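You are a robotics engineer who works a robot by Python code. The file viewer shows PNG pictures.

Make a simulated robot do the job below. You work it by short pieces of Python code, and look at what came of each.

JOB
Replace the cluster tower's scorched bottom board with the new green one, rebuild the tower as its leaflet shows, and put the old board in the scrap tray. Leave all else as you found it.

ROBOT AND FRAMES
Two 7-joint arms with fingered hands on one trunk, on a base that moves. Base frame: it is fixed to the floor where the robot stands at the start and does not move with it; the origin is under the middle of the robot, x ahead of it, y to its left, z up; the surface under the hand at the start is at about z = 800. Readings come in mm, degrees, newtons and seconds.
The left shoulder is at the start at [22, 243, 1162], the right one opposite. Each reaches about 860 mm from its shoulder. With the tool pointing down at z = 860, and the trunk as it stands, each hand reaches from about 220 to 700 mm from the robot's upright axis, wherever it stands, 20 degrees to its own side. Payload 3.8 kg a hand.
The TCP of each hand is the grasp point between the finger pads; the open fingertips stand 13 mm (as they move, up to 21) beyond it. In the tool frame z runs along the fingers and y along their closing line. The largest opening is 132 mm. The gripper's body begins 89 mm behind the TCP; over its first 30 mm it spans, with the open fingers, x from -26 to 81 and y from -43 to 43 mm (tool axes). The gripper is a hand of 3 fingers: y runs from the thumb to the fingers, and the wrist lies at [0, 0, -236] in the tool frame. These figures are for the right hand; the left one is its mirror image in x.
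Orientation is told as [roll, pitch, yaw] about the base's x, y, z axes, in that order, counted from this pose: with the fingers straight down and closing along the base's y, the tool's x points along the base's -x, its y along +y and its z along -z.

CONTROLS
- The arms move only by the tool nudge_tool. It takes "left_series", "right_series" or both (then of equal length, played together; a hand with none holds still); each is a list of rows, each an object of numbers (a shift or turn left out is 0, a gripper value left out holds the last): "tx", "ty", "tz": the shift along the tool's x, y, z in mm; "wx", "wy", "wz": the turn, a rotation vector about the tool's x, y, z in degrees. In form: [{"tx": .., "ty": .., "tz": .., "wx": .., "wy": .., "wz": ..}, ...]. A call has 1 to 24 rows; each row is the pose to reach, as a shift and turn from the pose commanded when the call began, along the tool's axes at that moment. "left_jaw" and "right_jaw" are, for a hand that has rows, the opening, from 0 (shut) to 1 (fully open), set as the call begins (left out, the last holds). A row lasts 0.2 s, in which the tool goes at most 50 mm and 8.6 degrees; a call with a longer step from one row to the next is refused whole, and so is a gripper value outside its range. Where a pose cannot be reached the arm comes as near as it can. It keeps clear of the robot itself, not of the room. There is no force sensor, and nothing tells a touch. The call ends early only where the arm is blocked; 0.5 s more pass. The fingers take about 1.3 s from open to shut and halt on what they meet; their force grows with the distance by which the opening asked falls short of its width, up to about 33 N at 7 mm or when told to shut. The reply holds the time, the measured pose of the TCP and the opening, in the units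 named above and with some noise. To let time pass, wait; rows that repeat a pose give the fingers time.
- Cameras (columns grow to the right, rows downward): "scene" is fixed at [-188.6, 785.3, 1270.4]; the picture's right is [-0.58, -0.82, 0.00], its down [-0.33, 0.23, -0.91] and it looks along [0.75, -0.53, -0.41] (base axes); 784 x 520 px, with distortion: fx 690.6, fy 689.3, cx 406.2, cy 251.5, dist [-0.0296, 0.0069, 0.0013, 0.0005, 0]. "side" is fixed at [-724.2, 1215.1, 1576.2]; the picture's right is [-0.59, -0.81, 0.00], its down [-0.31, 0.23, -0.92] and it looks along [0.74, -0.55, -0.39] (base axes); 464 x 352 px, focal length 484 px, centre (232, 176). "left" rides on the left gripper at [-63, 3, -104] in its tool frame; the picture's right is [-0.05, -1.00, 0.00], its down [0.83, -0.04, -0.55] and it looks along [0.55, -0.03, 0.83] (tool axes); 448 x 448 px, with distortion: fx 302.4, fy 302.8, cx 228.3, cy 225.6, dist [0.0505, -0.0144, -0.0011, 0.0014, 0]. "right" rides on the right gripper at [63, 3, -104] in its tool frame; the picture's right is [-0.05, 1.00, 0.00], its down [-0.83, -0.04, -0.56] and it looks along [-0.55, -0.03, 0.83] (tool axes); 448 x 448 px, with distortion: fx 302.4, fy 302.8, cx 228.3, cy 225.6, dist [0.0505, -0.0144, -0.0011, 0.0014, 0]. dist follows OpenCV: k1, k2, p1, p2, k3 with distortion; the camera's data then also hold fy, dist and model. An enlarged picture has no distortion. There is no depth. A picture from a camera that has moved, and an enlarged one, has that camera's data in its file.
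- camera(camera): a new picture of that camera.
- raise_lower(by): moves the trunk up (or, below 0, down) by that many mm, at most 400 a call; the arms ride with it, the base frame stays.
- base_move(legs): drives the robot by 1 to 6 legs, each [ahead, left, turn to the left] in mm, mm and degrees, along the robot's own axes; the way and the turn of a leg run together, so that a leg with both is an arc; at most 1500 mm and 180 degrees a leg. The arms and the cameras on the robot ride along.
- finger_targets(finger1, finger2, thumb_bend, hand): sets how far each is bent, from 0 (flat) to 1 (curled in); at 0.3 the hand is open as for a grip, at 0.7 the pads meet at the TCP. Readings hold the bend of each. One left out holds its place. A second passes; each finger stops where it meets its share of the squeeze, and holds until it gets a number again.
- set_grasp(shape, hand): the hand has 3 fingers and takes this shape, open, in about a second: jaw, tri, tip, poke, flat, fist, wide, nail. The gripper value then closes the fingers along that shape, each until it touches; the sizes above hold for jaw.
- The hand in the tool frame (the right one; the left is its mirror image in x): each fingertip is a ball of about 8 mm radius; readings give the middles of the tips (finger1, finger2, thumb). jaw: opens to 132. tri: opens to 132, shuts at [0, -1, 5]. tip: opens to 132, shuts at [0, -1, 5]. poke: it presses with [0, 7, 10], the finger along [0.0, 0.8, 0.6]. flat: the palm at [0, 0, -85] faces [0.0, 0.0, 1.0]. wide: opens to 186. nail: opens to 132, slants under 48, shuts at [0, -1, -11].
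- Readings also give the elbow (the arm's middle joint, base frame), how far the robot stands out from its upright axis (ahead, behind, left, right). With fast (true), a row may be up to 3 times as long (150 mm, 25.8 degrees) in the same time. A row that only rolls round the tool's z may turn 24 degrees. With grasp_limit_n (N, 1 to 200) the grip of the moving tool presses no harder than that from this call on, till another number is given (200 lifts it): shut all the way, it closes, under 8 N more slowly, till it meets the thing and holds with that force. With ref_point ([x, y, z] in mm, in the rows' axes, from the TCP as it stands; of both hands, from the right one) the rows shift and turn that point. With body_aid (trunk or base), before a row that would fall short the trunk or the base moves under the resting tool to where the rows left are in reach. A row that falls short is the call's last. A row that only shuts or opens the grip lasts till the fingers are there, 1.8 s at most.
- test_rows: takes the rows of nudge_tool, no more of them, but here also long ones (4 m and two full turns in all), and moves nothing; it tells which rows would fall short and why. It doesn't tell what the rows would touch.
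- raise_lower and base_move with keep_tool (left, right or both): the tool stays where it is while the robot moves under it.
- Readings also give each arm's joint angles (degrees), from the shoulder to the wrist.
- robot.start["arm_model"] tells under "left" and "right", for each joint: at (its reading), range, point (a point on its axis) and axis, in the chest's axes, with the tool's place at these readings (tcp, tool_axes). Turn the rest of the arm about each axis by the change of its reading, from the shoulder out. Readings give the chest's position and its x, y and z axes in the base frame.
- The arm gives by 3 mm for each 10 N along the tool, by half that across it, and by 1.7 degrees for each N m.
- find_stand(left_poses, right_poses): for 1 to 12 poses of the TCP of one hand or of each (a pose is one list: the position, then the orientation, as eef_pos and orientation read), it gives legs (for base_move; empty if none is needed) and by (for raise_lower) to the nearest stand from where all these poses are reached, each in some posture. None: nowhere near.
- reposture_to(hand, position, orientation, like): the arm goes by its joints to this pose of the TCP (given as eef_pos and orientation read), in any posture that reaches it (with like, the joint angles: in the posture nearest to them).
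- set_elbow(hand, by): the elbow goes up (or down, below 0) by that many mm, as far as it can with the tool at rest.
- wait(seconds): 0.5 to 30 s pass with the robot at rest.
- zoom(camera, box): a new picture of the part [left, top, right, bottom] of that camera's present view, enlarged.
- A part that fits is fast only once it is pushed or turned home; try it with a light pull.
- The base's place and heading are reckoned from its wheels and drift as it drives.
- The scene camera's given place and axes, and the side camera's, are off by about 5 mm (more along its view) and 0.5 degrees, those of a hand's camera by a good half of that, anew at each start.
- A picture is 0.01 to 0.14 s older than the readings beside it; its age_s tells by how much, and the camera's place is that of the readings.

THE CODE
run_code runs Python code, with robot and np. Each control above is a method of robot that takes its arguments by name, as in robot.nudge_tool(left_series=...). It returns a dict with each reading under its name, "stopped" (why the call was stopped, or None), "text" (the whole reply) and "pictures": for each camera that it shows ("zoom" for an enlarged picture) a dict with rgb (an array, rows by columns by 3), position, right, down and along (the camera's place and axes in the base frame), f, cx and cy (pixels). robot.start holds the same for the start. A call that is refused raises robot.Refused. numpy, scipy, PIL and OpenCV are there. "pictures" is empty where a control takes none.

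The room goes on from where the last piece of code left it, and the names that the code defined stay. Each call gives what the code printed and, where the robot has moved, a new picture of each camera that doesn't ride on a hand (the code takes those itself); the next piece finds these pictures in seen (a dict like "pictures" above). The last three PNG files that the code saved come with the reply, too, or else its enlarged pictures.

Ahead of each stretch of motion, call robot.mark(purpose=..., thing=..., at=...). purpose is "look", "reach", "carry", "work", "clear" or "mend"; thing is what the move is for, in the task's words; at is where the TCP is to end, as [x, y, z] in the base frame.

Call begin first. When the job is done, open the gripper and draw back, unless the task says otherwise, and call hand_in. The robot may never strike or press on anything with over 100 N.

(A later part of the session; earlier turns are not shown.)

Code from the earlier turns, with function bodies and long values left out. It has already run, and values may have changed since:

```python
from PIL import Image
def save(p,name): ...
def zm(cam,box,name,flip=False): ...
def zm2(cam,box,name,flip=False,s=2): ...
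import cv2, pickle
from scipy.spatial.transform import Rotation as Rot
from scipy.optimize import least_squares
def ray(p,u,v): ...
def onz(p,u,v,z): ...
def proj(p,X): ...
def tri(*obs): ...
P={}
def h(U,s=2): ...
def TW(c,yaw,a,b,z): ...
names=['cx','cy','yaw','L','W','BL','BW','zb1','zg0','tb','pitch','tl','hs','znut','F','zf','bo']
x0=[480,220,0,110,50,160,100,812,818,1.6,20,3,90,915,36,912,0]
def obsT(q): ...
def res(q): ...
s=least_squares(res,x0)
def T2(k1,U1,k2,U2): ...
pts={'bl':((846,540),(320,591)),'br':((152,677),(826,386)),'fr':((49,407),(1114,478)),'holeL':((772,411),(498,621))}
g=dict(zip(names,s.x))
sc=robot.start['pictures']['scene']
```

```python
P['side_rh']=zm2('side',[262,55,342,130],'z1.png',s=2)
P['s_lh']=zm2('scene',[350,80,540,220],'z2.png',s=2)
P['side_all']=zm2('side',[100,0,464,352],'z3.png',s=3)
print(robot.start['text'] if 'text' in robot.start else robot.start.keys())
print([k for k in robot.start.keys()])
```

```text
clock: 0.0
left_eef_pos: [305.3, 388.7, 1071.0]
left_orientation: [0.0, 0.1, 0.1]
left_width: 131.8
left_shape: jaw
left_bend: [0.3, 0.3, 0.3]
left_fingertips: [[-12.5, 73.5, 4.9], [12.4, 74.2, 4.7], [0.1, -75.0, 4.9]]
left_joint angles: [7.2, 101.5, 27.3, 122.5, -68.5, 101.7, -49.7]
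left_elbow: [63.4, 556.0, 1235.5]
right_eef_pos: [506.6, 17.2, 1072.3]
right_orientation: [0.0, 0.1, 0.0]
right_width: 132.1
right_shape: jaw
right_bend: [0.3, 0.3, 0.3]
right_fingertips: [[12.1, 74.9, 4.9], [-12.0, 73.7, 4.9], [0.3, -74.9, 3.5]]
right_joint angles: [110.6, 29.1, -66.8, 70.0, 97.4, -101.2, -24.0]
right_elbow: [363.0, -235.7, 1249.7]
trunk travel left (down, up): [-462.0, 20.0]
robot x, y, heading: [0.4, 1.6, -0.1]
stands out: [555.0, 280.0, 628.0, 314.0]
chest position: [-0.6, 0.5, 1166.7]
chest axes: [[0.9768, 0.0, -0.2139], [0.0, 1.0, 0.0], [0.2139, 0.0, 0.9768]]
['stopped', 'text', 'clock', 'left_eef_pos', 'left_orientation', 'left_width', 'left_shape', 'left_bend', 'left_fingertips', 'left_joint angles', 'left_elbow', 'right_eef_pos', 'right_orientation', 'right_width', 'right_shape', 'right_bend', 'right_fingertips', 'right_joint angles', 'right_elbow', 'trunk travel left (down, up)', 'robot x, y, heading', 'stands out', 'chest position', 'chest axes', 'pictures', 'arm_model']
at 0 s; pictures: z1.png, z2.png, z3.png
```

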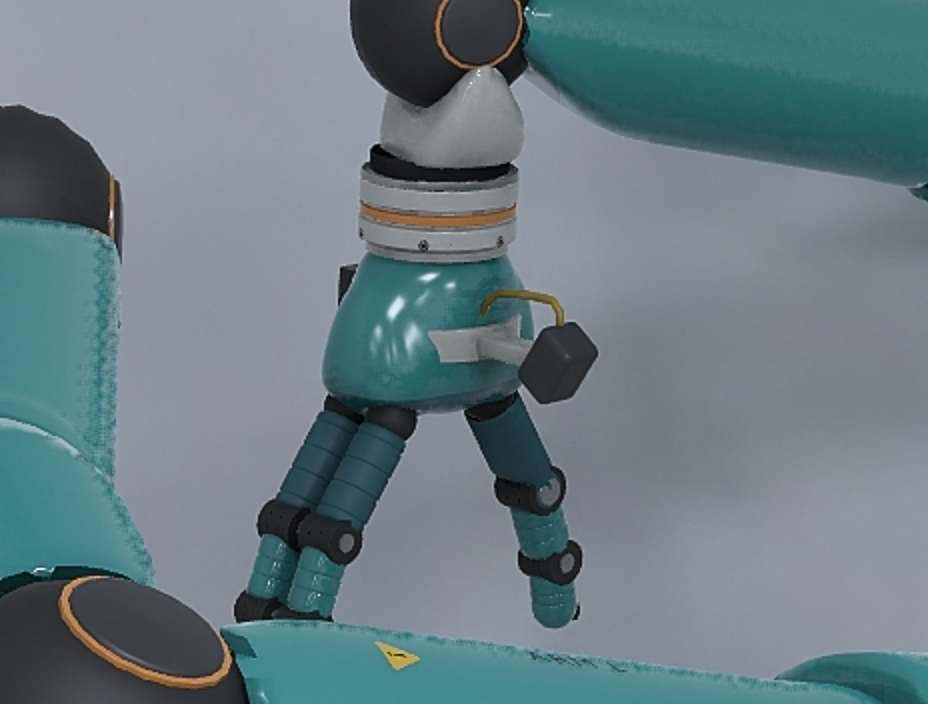

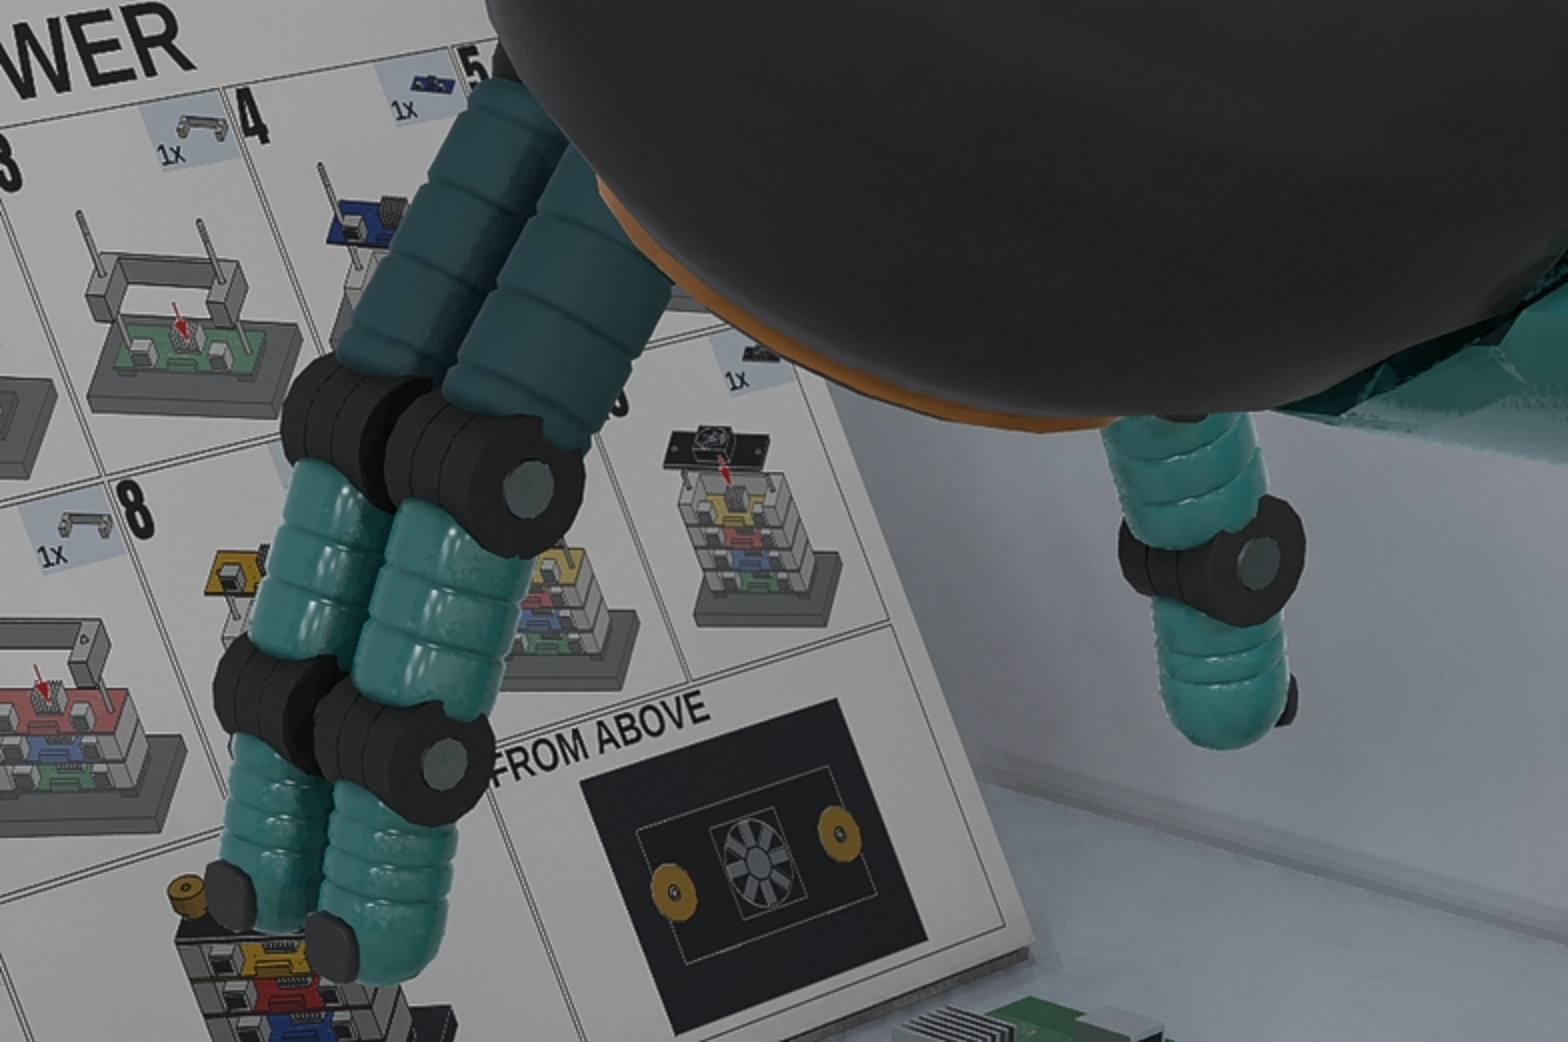

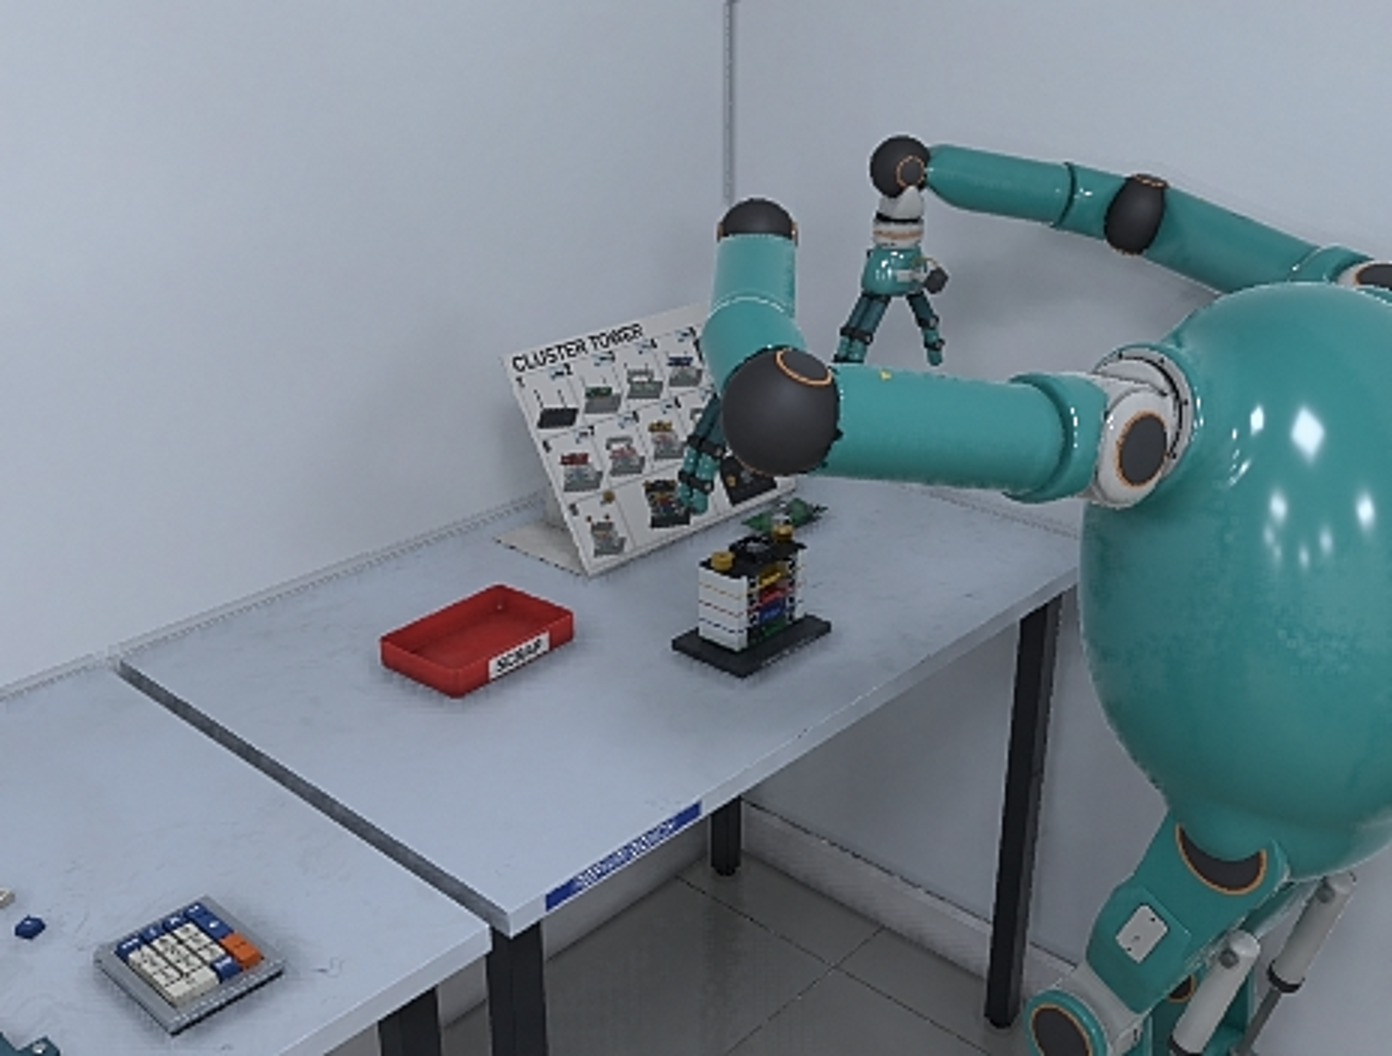

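```python
def onx(p,u,v,x):
    o,d=ray(p,u,v); return o+d*(x-o[0])/d[0]
tcp=np.array(robot.start['left_eef_pos'])
for n,U,dx in [('mid',(528,490),-23),('dist',(445,763),-22),('tipball',(393,930),-12),('tipball2',(275,880),12),('thumbdist',(1258,563),-11),('thumbtip',(1223,690),0)]:
    print(n,(onx(P['s_lh'],*h(U),tcp[0]+dx)-tcp))
print(h((393,930)),proj(P['s_lh'],[tcp+[-12.4,74.2,-4.7],tcp+[12.5,73.5,-4.9],tcp+[0,-75,-4.9]])*2)
tr=np.array(robot.start['right_eef_pos'])
for n,U,dx in [('base',(392,420),-12),('mid',(346,543),-23),('thbase',(490,402),0),('thmid',(548,492),-11),('thumbdist',(567,562),-11),('thumbtip',(552,607),0)]:
    print(n,(onx(P['side_rh'],*h(U),tr[0]+dx)-tr))
print(robot.find_stand(left_poses=[[447,278,830,0,0,10],[447,278,960,0,0,10],[600,530,850,0,0,10]],right_poses=[[447,278,830,0,0,10],[706,17,815,0,0,10],[447,278,960,0,0,10]])['text'])
print(robot.find_stand(left_poses=[[447,278,830,0,0,10],[447,278,960,0,0,10],[600,530,850,0,0,10]])['text'])
print(robot.find_stand(right_poses=[[706,17,815,0,0,10]])['text'])
print(robot.find_stand(right_poses=[[447,278,830,0,0,10],[447,278,960,0,0,10]])['text'])
```

```text
mid [-23.    59.19  42.5 ]
dist [-22.    70.4   11.11]
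tipball [-12.    71.25 -12.58]
tipball2 [ 12.    72.69 -12.82]
thumbdist [-11.   -69.8    9.66]
thumbtip [ -0.   -75.29 -11.86]
[196.25 464.75] [[ 373.5   873.72]
 [ 265.69  819.42]
 [1223.92  641.4 ]]
base [-12.    30.66  90.98]
mid [-23.    61.55  51.  ]
thbase [  0.   -32.14  86.47]
thmid [-11.   -55.59  49.67]
thumbdist [-11.   -68.68  19.45]
thumbtip [  0.   -73.33  -2.23]
legs: [[150.0, 75.0, 0.0]]
by: -100.0
legs: [[150.0, 75.0, 0.0]]
by: 0.0
legs: [[150.0, 75.0, 0.0]]
by: -100.0
legs: [[75.0, 150.0, 0.0]]
by: 0.0
at 0 s; pictures: scene, side
```

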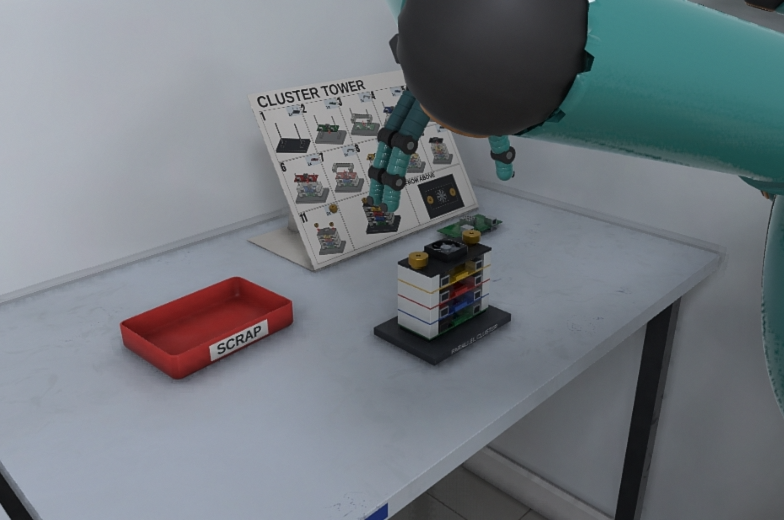

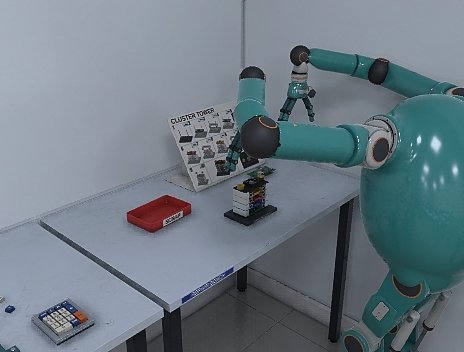

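```python
P['l_body']=zm2('left',[248,80,448,280],'z1.png',s=2)
P['side_low']=zm2('side',[290,200,464,352],'z2.png',s=3)
P['s_low']=zm2('scene',[484,200,784,520],'z3.png',s=2)
sa=P['side_all']
def axisdist(p,u,v):
    o,d=ray(p,u,v); t=-(o[:2]@d[:2])/(d[:2]@d[:2]); X=o+t*d; return X,np.linalg.norm(X[:2])
for U in [(1082,560),(1095,680),(1130,770),(1168,815),(1130,885),(1087,945),(1025,1030)]: print(U,*axisdist(sa,*h(U,3)))
print('corner',onz(sa,*h((508,915),3),797),'legR foot',onz(sa,*h((1000,1024),3),0),'back leg',onz(sa,*h((725,872),3),0))
```

```text
(1082, 560) [131.05 100.57 974.  ] 165.19352857586756
(1095, 680) [111.41  82.17 838.08] 138.43893318807847
(1130, 770) [ 75.44  51.86 734.67] 91.54250552896997
(1168, 815) [ 39.35  25.25 686.58] 46.76070516089255
(1130, 885) [ 62.53  41.93 588.86] 75.29189560910478
(1087, 945) [ 91.65  65.02 498.93] 112.3688718823676
(1025, 1030) [134.34 103.78 365.81] 169.7571901409294
corner [182.36 748.12 797.  ] legR foot [ 425.67 -210.91    0.  ] back leg [ 986.07 -103.4     0.  ]
at 0 s; pictures: z1.png, z2.png, z3.png
```

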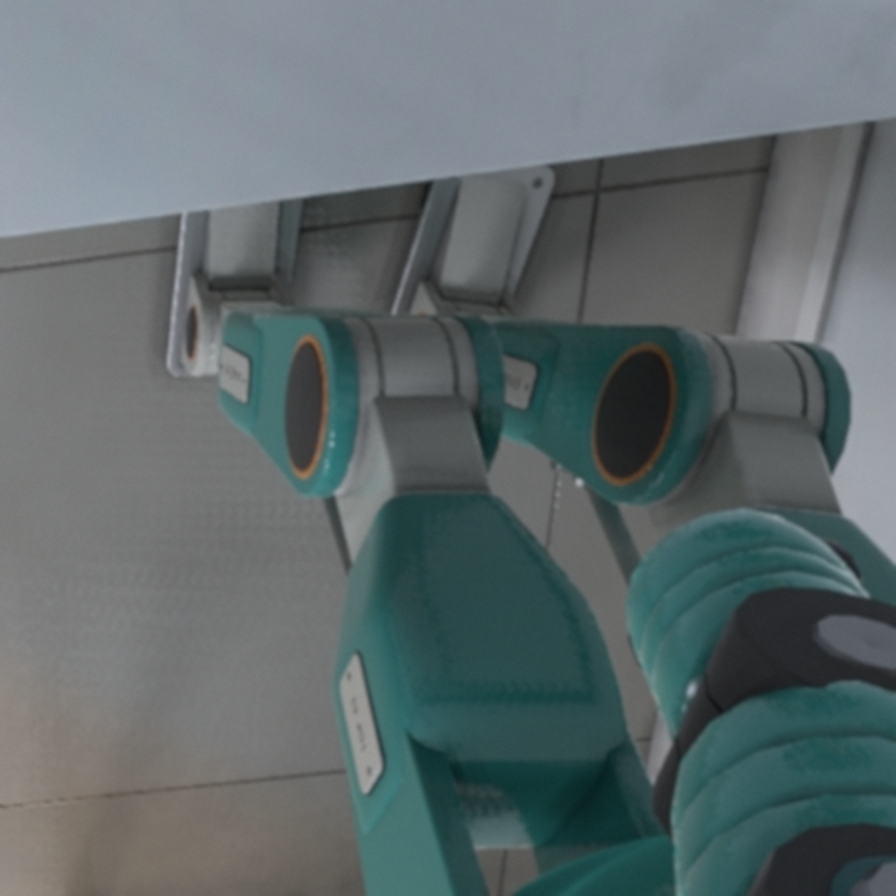

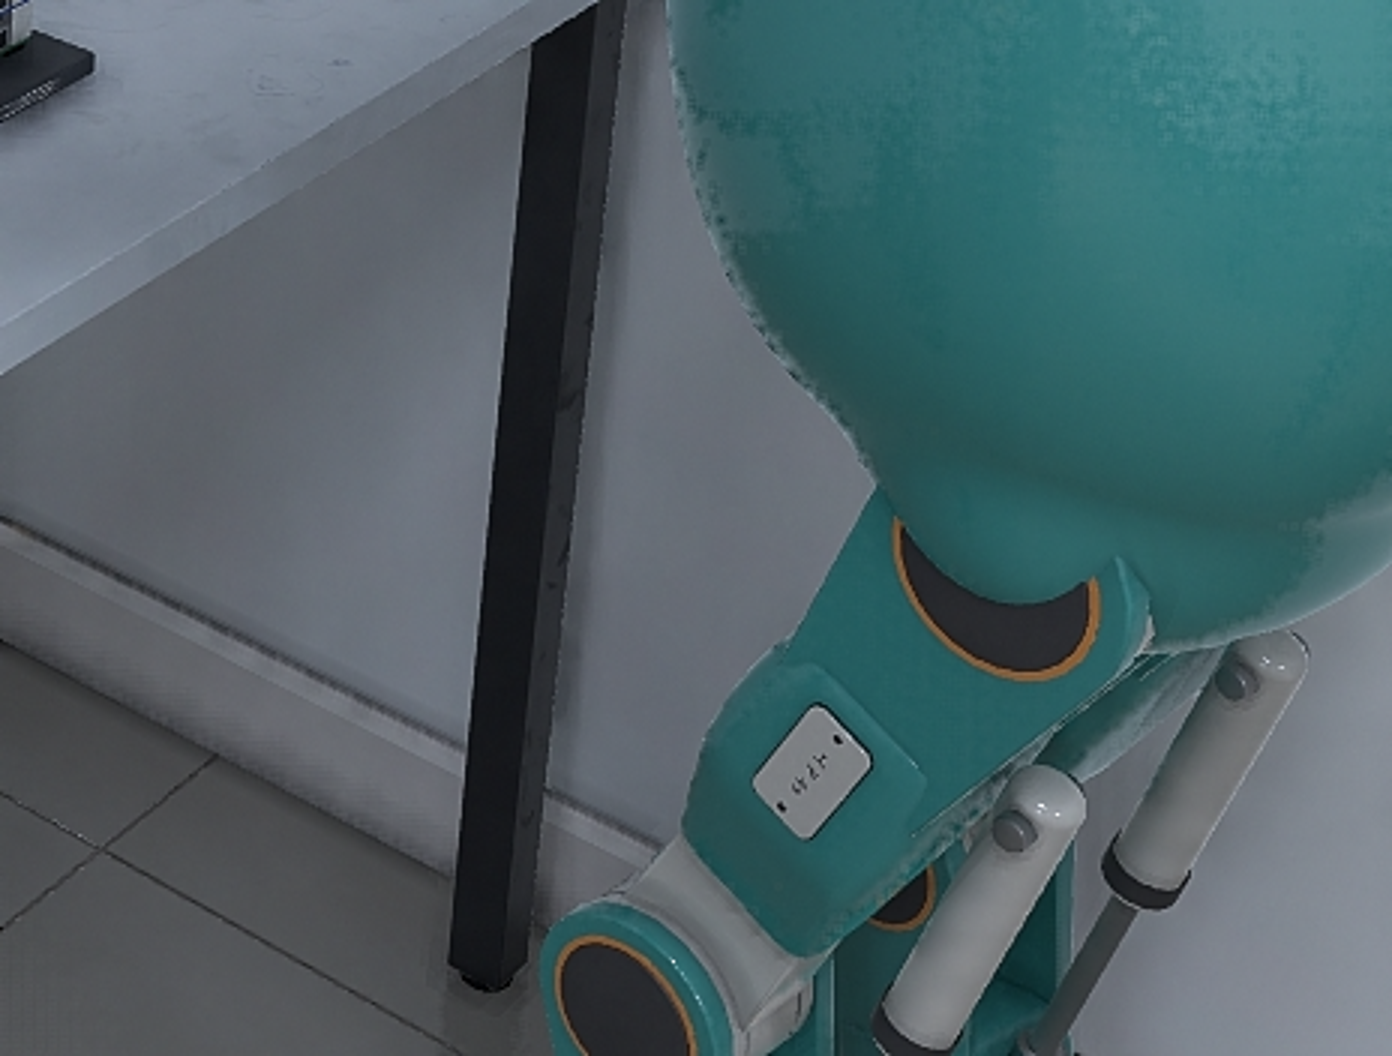

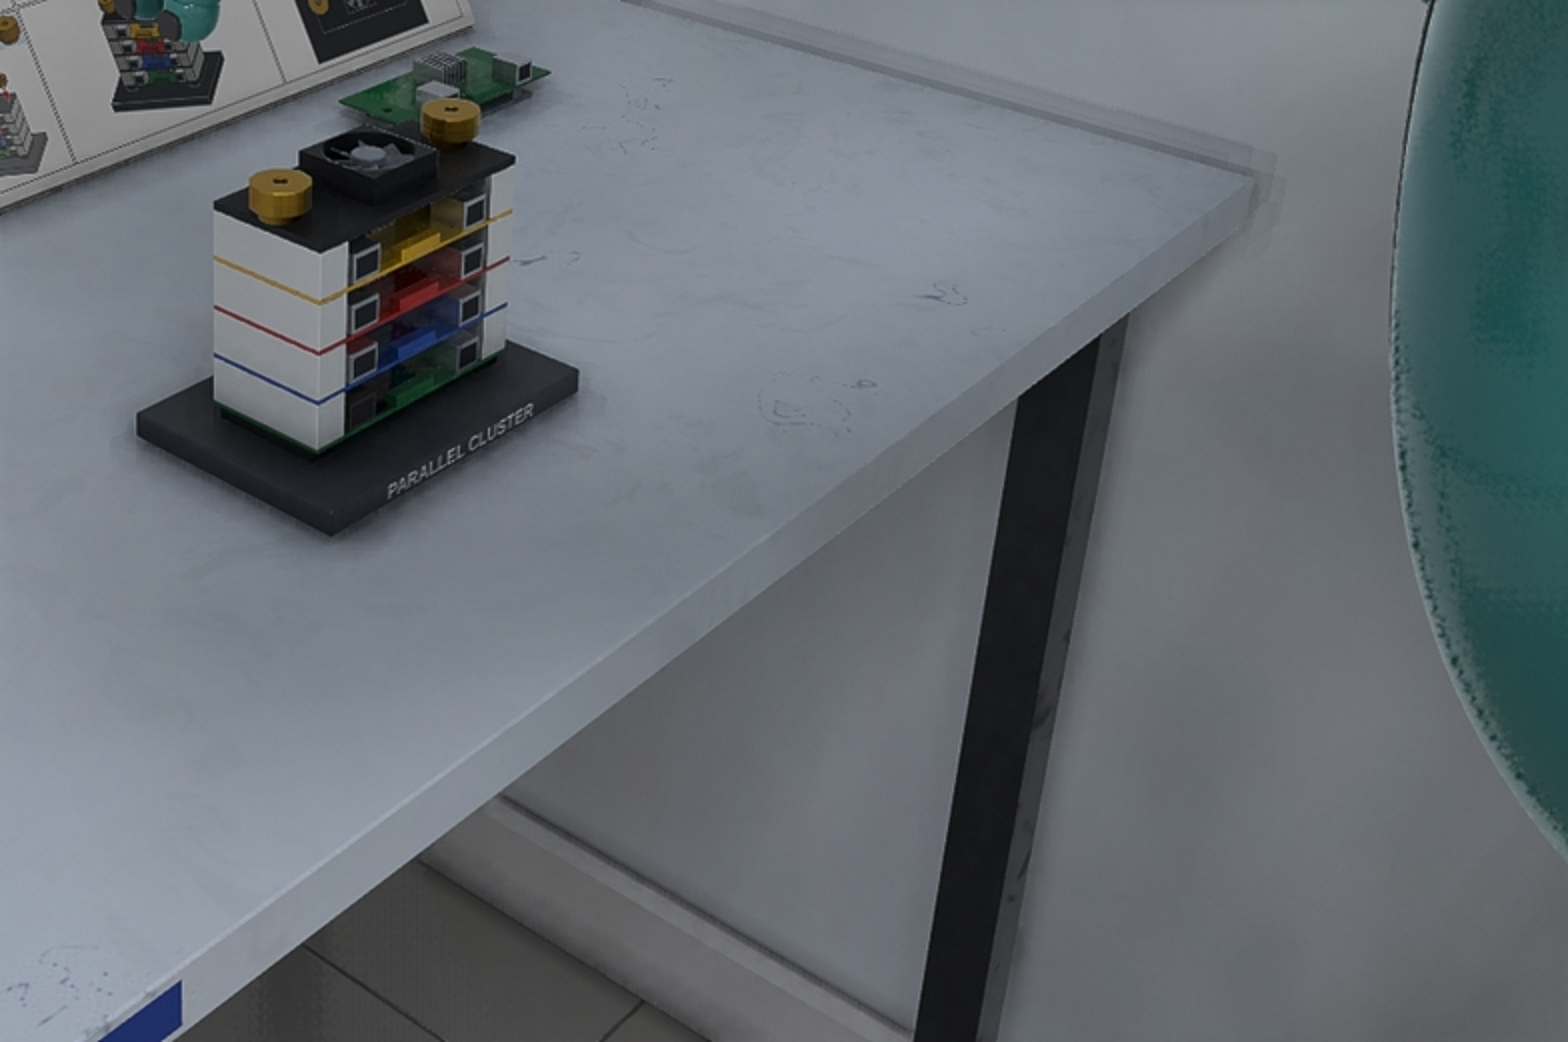

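```python
AM=robot.start['arm_model']
R0=np.array([[-1,0,0],[0,1,0],[0,0,-1.]])  # columns tool x,y,z at zero orientation
def ori2R(o): return Rot.from_euler('xyz',o,degrees=True).as_matrix()@R0
def R2ori(R): return Rot.from_matrix(R@R0.T).as_euler('xyz',degrees=True)
def fk(hand,q):
    m=AM[hand]; R=np.eye(3); t=np.zeros(3); pts=[]
    for i in range(7):
        a=np.array(m['axis'][i]);a/=np.linalg.norm(a); p=np.array(m['point'][i])
        pts.append(R@p+t)
        Ri=Rot.from_rotvec(a*np.radians(q[i]-m['at'][i])).as_matrix()
        t=R@(p-Ri@p)+t; R=R@Ri
    return R@np.array(m['tcp'])+t, R@np.array(m['tool_axes']).T, np.array(pts)
CH_R=np.array(robot.start['chest axes']).T; CH_p=np.array(robot.start['chest position'])
for hd in('left','right'):
    p,R,pts=fk(hd,AM[hd]['at']); print(hd,CH_R@p+CH_p,R2ori(CH_R@R),CH_R@pts[3]+CH_p)
def ik(hand,pos,R,q0,chR=None,chp=None,w=0.02):
    chR=CH_R if chR is None else chR; chp=CH_p if chp is None else chp
    rg=np.array(AM[hand]['range'])
    def f(q):
        p,Rq,_=fk(hand,q)
        return np.r_[chR@p+chp-pos,3*np.degrees(Rot.from_matrix((chR@Rq)@R.T).as_rotvec()),w*(q-q0)]
    s=least_squares(f,np.clip(q0,rg[:,0]+.01,rg[:,1]-.01),bounds=(rg[:,0],rg[:,1]))
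    return s.x,np.linalg.norm(s.fun[:6]),chR@fk(hand,s.x)[2][3]+chp
# in robot's own axes after stand (u0,v0), table frame coordinates
def tiltR(yaw,tilt):  # hand leaned about the base-x-like axis (roll) after yaw
    return Rot.from_euler('x',tilt,degrees=True).as_matrix()@ori2R([0,0,yaw])
for u0,v0 in [(80,170),(105,170)]:
    print('stand',u0,v0)
    tests={'right':[('nut',492,136,935,0,0),('stack',492,135,841,-90,25),('stackup',492,135,960,-90,25),('park',625,135,822,-90,25),('new',696,-118,822,-90,0),('newup',696,-118,900,-90,0),('rod',492,188,945,-90,0),('rod',492,188,831,-90,0)],
       'left':[('nut',492,240,935,0,0),('stack',492,241,841,-90,-25),('stackup',492,241,960,-90,-25),('park',625,241,822,-90,-25),('old',492,188,831,-90,0),('oldup',492,188,945,-90,0),('trayup',690,410,900,-90,0),('tray',690,410,820,-90,0)]}
    for hd in tests:
        q=np.array(AM[hd]['at'])
        for n,u,v,z,yaw,tl in tests[hd]:
            q,e,el=ik(hd,np.array([u-u0,v-v0,z]),tiltR(yaw,tl),q); print(hd,n,q.round(0),round(e,1),el.round(0))
```

```text
left [ 305.46  390.1  1069.89] [ 0.01 -0.03  0.11] [  66.51  555.5  1235.23]
right [ 505.98   18.5  1072.66] [ 0.   -0.01 -0.02] [ 360.67 -235.5  1247.69]
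stand 80 170
right nut [ 94.  41. -71. 106.  89. -90.  -6.] 0.0 [ 354. -327. 1171.]
right stack [ 66.  48. -60. 110.  78. -68.  70.] 0.0 [ 291. -408. 1057.]
right stackup [ 77.  52. -53. 115.  90. -77.  75.] 0.0 [ 310. -410. 1119.]
right park [ 73.  36. -59.  74.  87. -69.  45.] 0.0 [ 328. -339. 1060.]
right new [ 80.  44. -66.  50.  82. -81.  21.] 0.0 [ 332. -366. 1108.]
right newup [ 85.  49. -64.  55.  84. -89.  24.] 0.0 [ 332. -380. 1146.]
right rod [ 93.  31. -66.  99.  85. -96.  86.] 0.0 [ 363. -275. 1150.]
right rod [ 84.  28. -74.  95.  75. -87.  84.] 0.0 [ 353. -274. 1090.]
left nut [  72.   34.  -43.  109. -107.  115.  -12.] 0.0 [ 328.  332. 1054.]
left stack [  53.   46.  -44.  112. -106.   80. -117.] 0.0 [ 254.  420. 1006.]
left stackup [  64.   49.  -37.  116.  -94.   90. -109.] 0.0 [ 287.  419. 1064.]
left park [  65.   36.  -45.   75. -101.   78. -139.] 0.0 [ 307.  352. 1027.]
left old [  71.   28.  -59.  100. -115.  100. -102.] 0.0 [ 325.  302. 1030.]
left oldup [  80.   30.  -51.  103. -104.  110.  -97.] 0.0 [ 349.  294. 1086.]
left trayup [  81.   43.  -51.   59. -107.   95. -151.] 0.0 [ 337.  360. 1117.]
left tray [  76.   39.  -53.   53. -110.   87. -153.] 0.0 [ 332.  348. 1080.]
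stand 105 170
right nut [ 93.  42. -71. 111.  89. -90.  -1.] 0.0 [ 353. -331. 1170.]
right stack [ 64.  49. -59. 116.  75. -69.  74.] 0.0 [ 283. -415. 1049.]
right stackup [ 75.  53. -51. 120.  88. -78.  80.] 0.0 [ 305. -416. 1112.]
right park [ 71.  39. -58.  81.  84. -69.  50.] 0.0 [ 318. -355. 1053.]
right new [ 77.  49. -64.  61.  81. -82.  27.] 0.0 [ 316. -396. 1105.]
right newup [ 82.  53. -62.  66.  84. -89.  29.] 0.0 [ 316. -406. 1142.]
right rod [ 92.  31. -65. 104.  85. -98.  91.] 0.0 [ 362. -278. 1144.]
right rod [ 82.  28. -73. 101.  73. -89.  88.] 0.0 [ 350. -278. 1083.]
left nut [  71.   35.  -44.  115. -105.  115.   -7.] 0.0 [ 325.  338. 1053.]
left stack [  52.   49.  -46.  117. -107.   78. -113.] 0.0 [ 247.  432. 1011.]
left stackup [  64.   52.  -38.  122.  -93.   87. -105.] 0.0 [ 281.  431. 1070.]
left park [  63.   39.  -47.   83. -101.   76. -134.] 0.0 [ 298.  371. 1026.]
left old [  71.   29.  -61.  105. -115.   99.  -97.] 0.0 [ 324.  308. 1031.]
left oldup [  80.   31.  -52.  109. -102.  109.  -92.] 0.0 [ 348.  300. 1088.]
left trayup [  78.   47.  -52.   69. -105.   96. -145.] 0.0 [ 324.  385. 1114.]
left tray [  73.   43.  -54.   64. -109.   88. -148.] 0.0 [ 319.  375. 1077.]
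at 0 s; pictures: none, as the robot has not moved
```

```python
robot.mark(purpose='reach',thing='cluster tower',at=[546,298,1072])
last=robot.base_move(legs=[[68,182,10.6]])
print(last['text'])
P['r1']=robot.camera(camera='right')['pictures']['right']; save(P['r1'],'r.png')
P['l1']=robot.camera(camera='left')['pictures']['left']; save(P['l1'],'l.png')
```

```text
clock: 2.1
left_eef_pos: [283.5, 634.4, 1069.6]
left_orientation: [-0.1, 0.0, 10.7]
left_width: 131.8
left_shape: jaw
left_bend: [0.3, 0.3, 0.3]
left_fingertips: [[-12.5, 73.5, 4.9], [12.4, 74.2, 4.7], [0.1, -75.0, 4.9]]
left_joint angles: [7.2, 101.5, 27.4, 122.5, -68.5, 101.7, -49.8]
left_elbow: [16.3, 753.4, 1234.5]
right_eef_pos: [546.7, 305.0, 1072.4]
right_orientation: [-0.1, 0.1, 10.5]
right_width: 132.1
right_shape: jaw
right_bend: [0.3, 0.3, 0.3]
right_fingertips: [[12.1, 74.9, 4.9], [-12.0, 73.7, 4.9], [0.3, -74.9, 3.5]]
right_joint angles: [110.6, 29.0, -66.8, 70.0, 97.4, -101.2, -24.0]
right_elbow: [449.9, 30.0, 1249.5]
trunk travel left (down, up): [-462.0, 20.0]
robot x, y, heading: [56.9, 191.8, 10.5]
stands out: [555.0, 280.0, 629.0, 313.0]
chest position: [52.3, 194.6, 1167.4]
chest axes: [[0.9604, 0.1784, -0.2141], [-0.1829, 0.9831, -0.001], [0.2103, 0.0401, 0.9768]]
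at 2 s; pictures: scene, side, r.png, l.png
```

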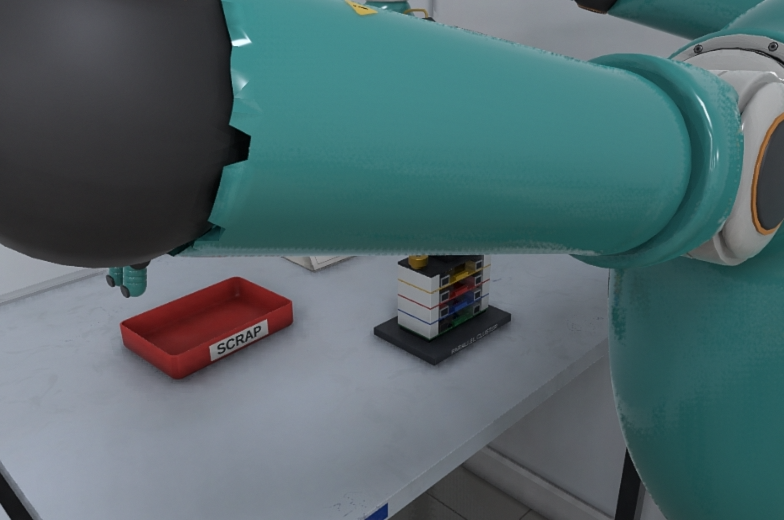

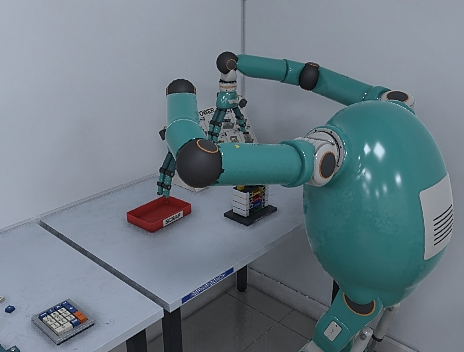

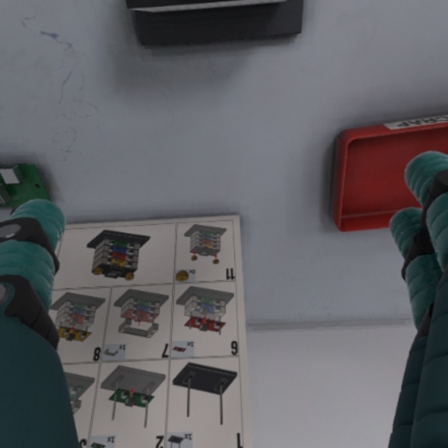

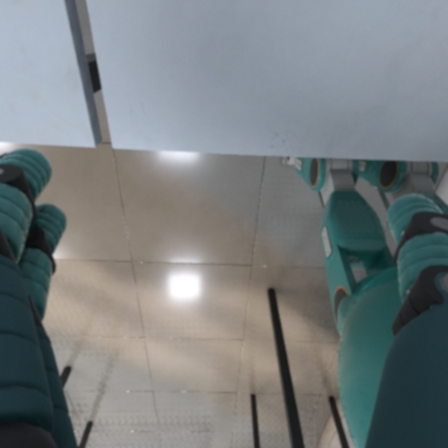

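```python
def campose(hand,n=10):
    ps=[robot.camera(camera=hand)['pictures'][hand] for i in range(n)]
    return np.array([np.r_[p['position'],p['along'],p['right']] for p in ps])
a=campose('right',6); print(a[:,:3], (a[:,3:]*1000))
P['r1_l1']=zm2('right',[165,355,245,435],'z1.png',flip=True)
P['r1_base']=zm2('right',[115,0,315,100],'z2.png')
P['r1_l2']=zm2('right',[95,215,245,365],'z3.png',flip=True)
print(robot.zoom(camera='right',box=[95,215,245,365])['pictures']['zoom']['position'])
```

```text
[[ 485.3  298.1 1176.5]
 [ 485.3  298.1 1176.5]
 [ 485.3  298.1 1176.5]
 [ 485.3  298.1 1176.5]
 [ 485.3  298.1 1176.5]
 [ 485.3  298.1 1176.5]] [[ 549.5   70.  -832.6 -130.3  991.5   -2.7]
 [ 549.5   70.  -832.6 -130.3  991.5   -2.7]
 [ 549.5   70.  -832.6 -130.3  991.5   -2.7]
 [ 549.5   70.  -832.6 -130.3  991.5   -2.7]
 [ 549.5   70.  -832.6 -130.3  991.5   -2.7]
 [ 549.5   70.  -832.6 -130.3  991.5   -2.7]]
[ 485.3  298.1 1176.5]
at 2 s; pictures: z1.png, z2.png, z3.png
```

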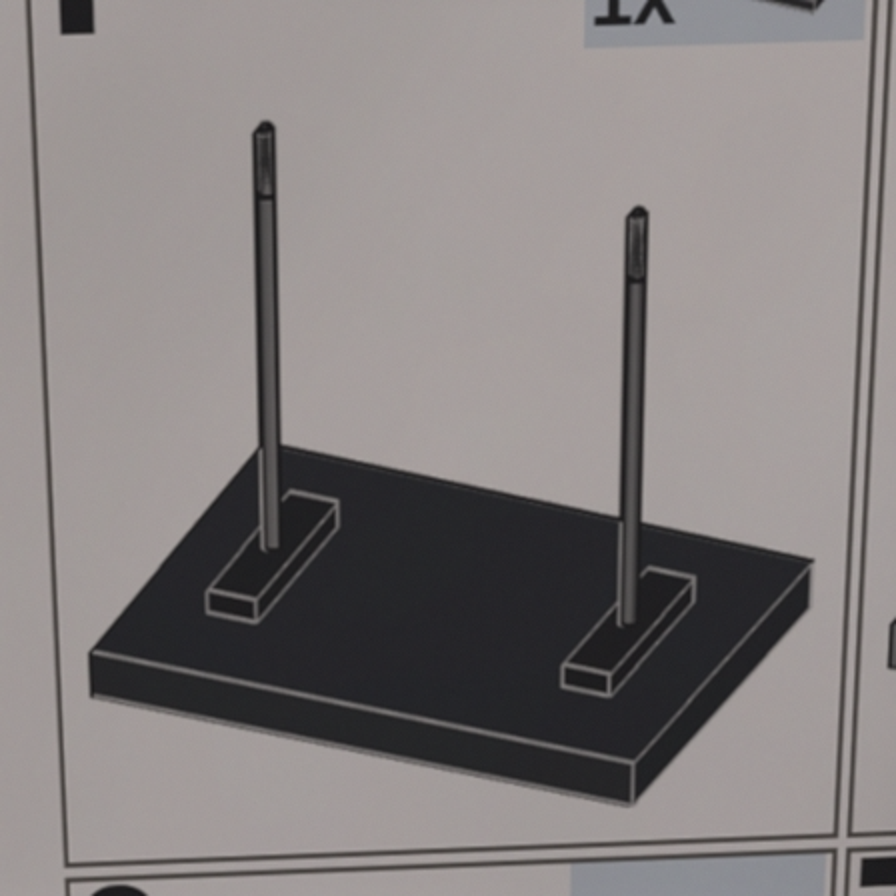

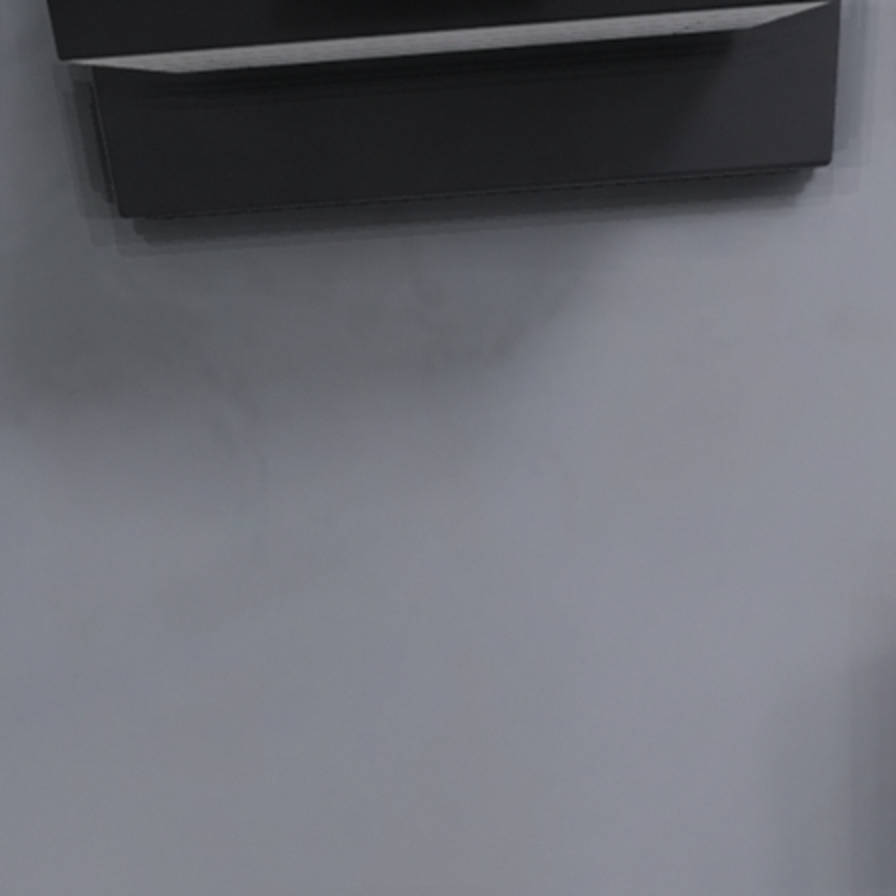

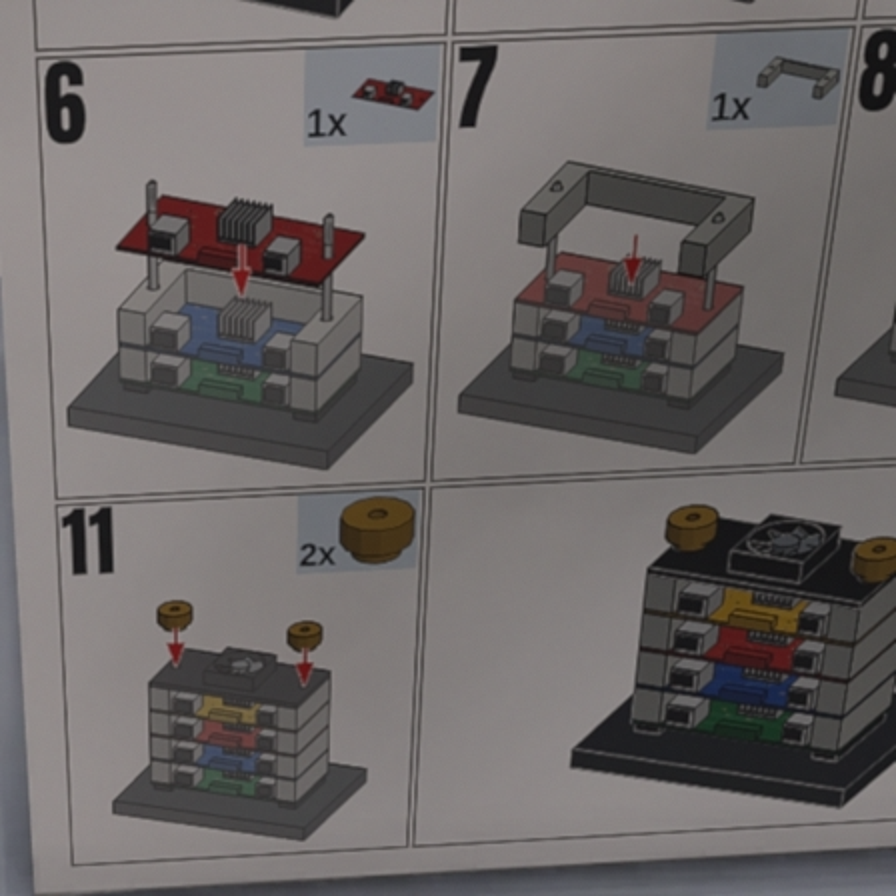

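```python
from scipy.interpolate import CubicSpline, PchipInterpolator
cmd={'left':(np.array(last['left_eef_pos'],float),ori2R([0,0,10.6])),'right':(np.array(last['right_eef_pos'],float),ori2R([0,0,10.55]))}
LOG=[]
def rows_from(hand,poses):
    p0,Rr=cmd[hand]; out=[]
    for p,R in poses:
        t=Rr.T@(np.array(p)-p0); w=np.degrees(Rot.from_matrix(Rr.T@R).as_rotvec())
        out.append(dict(tx=float(t[0]),ty=float(t[1]),tz=float(t[2]),wx=float(w[0]),wy=float(w[1]),wz=float(w[2])))
    return out
YAW=10.5
def pose(x):  # x = [X,Y,Z,yaw,lean]; lean is about the tower's short axis
    ax=np.array([np.cos(np.radians(YAW)),np.sin(np.radians(YAW)),0])
    return np.array(x[:3],float),Rot.from_rotvec(ax*np.radians(x[4])).as_matrix()@ori2R([0,0,x[3]])
st={'left':np.r_[cmd['left'][0],10.6,0],'right':np.r_[cmd['right'][0],10.55,0]}
def ease(n,e0=True,e1=True,ramp=0.25):
    t=(np.arange(n)+0.5)/n; v=np.ones(n)
    if e0: v=np.minimum(v,0.15+t/ramp)
    if e1: v=np.minimum(v,0.15+(1-t)/ramp)
    return np.cumsum(v)/v.sum()
def path(hand,wps,n=None,v=35.,w=7.5,e0=True,e1=True,start=None,ramp=0.25):
    W=np.array([st[hand] if start is None else start]+[list(x) for x in wps],float)
    d=np.maximum(np.linalg.norm(np.diff(W[:,:3],axis=0),axis=1)/v,np.linalg.norm(np.diff(W[:,3:],axis=0),axis=1)/w)
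    T=np.r_[0,np.cumsum(np.maximum(d,1e-3))]; f=PchipInterpolator(T/T[-1],W)
    if n is None:
        for n in range(1,80):
            X=np.vstack([W[0],f(ease(n,e0,e1,ramp))]); D=np.diff(X,axis=0)
            if np.linalg.norm(D[:,:3],axis=1).max()<=v*1.12 and np.linalg.norm(D[:,3:],axis=1).max()<=w*1.12: break
    return f(ease(n,e0,e1,ramp))
def report(r,hands=('left','right')):
    for hd in hands:
        p=np.array(r[hd+'_eef_pos']); R=ori2R(r[hd+'_orientation'])
        print(hd,'cmd',st[hd].round(1),'err',(p-cmd[hd][0]).round(1),np.degrees(Rot.from_matrix(R@cmd[hd][1].T).as_rotvec()).round(1),'w',r[hd+'_width'],'q',np.round(r[hd+'_joint angles']).astype(int).tolist(),'tips',r[hd+'_fingertips'])
    print('t',r['clock'],'stopped',r['stopped'])
def go(left=None,right=None,test=False,quiet=False,**kw):
    global last
    S={k:np.array(v,float) for k,v in (('left',left),('right',right)) if v is not None}
    n=max(len(v) for v in S.values())
    for k in S:
        if len(S[k])<n: S[k]=np.vstack([S[k]]+[S[k][-1:]]*(n-len(S[k])))
    args={k+'_series':rows_from(k,[pose(x) for x in S[k]]) for k in S}
    if test:
        r=robot.test_rows(**args); print(n,'rows:',r['text']); return r
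    r=robot.nudge_tool(**args,**kw); last=r
    for k in S: st[k]=S[k][-1].copy(); cmd[k]=pose(st[k])
    LOG.append((r['clock'],{k:st[k].copy() for k in st},{k:v for k,v in r.items() if k not in('pictures','text')}))
    if r['stopped']: print('STOPPED',r['text'])
    if not quiet: report(r,list(S))
    return r
pb=P['r1_base']
for z in (905,908,911): print('lid',z,onz(pb,*h((58,59)),z),onz(pb,*h((840,0)),z))
for z in (808,811,814): print('base',z,onz(pb,*h((120,216)),z),onz(pb,*h((831,164)),z),np.linalg.norm(onz(pb,*h((120,216)),z)-onz(pb,*h((831,164)),z)))
C=np.array([447.,281.]); TWp=lambda a,b,z:TW(C,YAW,a,b,z)
pr=path('right',[np.r_[TWp(-35,20,1035),-60,0]]); pl=path('left',[np.r_[TWp(270,-10,1000),-80,0]])
n=max(len(pr),len(pl)); pr=path('right',[pr[-1]],n=n); pl=path('left',[pl[-1]],n=n)
r=go(left=pl,right=pr,test=True)
```

```text
lid 905 [488.67 224.15 905.  ] [464.67 347.86 905.  ]
lid 908 [488.64 224.97 908.  ] [464.9  347.31 908.  ]
lid 911 [488.6  225.79 911.  ] [465.13 346.76 911.  ]
base 808 [518.35 210.53 808.  ] [486.83 371.52 808.  ] 164.03823111230233
base 811 [518.08 211.25 811.  ] [486.82 370.92 811.  ] 162.70277739904077
base 814 [517.81 211.96 814.  ] [486.81 370.32 814.  ] 161.3673236857791
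14 rows: every row is in reach
left fingertips at the last pose, as now bent (base frame): [[462.0, 544.0, 996.0], [458.0, 568.0, 996.0], [313.0, 530.0, 997.0]]
right fingertips at the last pose, as now bent (base frame): [[532.0, 297.0, 1030.0], [544.0, 276.0, 1030.0], [409.0, 212.0, 1032.0]]
at 2 s; pictures: scene, side
```

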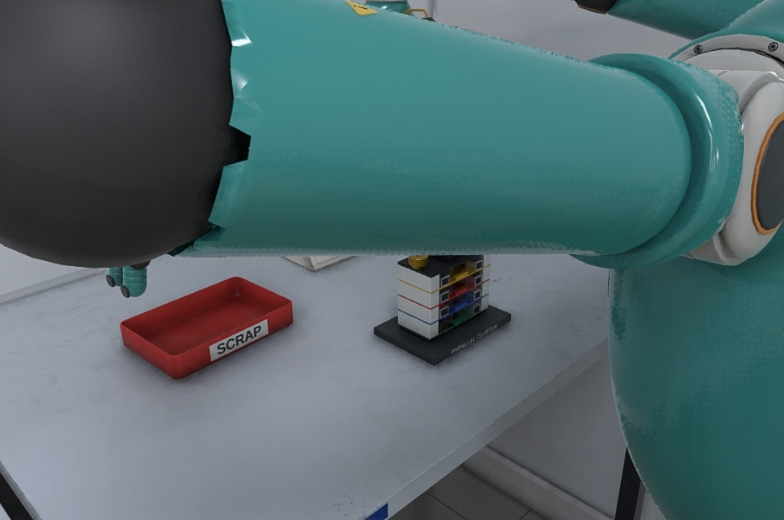

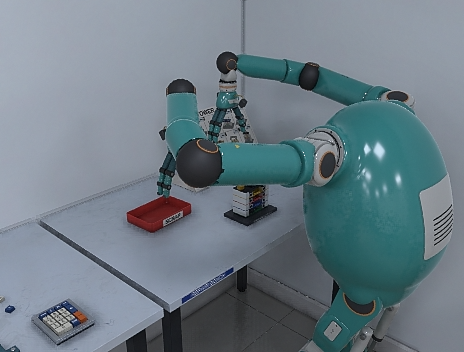

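```python
robot.mark(purpose='reach',thing='right brass nut',at=TWp(-52,0,930).tolist())
r=go(left=pl,right=pr)
print(r['left_elbow'],r['right_elbow'],r['chest position'])
RD={}
def snap(key,cam,box=None,name=None,s=2):
    p=robot.camera(camera=cam)['pictures'][cam] if box is None else robot.zoom(camera=cam,box=[int(round(b)) for b in box])['pictures']['zoom']
    P[key]=p; RD[key]=dict(cam=cam,st={k:st[k].copy() for k in st},r={k:v for k,v in last.items() if k not in('pictures','text')})
    if name:
        im=p['rgb']; Image.fromarray(im).resize((im.shape[1]*s,im.shape[0]*s),Image.BICUBIC).save(name)
    return p
snap('r2','right',None,'r.png'); snap('l2','left',None,'l.png');
```

```text
left cmd [ 388.   544.7 1000.   -80.     0. ] err [-0.6 -1.2  0. ] [-0.   0.1 -0.2] w 131.8 q [-33, 139, 44, 113, -59, 65, -138] tips [[-12.5, 73.5, 4.9], [12.4, 74.2, 4.7], [0.1, -75.0, 4.9]]
right cmd [ 473.   250.2 1035.   -60.     0. ] err [ 0.9 -3.   0.5] [-0.1 -0.2  0. ] w 132.1 q [106, 42, -69, 100, 101, -95, 63] tips [[12.1, 74.9, 4.9], [-12.0, 73.7, 4.9], [0.3, -74.9, 3.5]]
t 6.0 stopped None
[141.9, 669.7, 1351.6] [454.8, -46.4, 1238.3] [54.0, 194.0, 1165.1]
at 6 s; pictures: scene, side, r.png, l.png
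```

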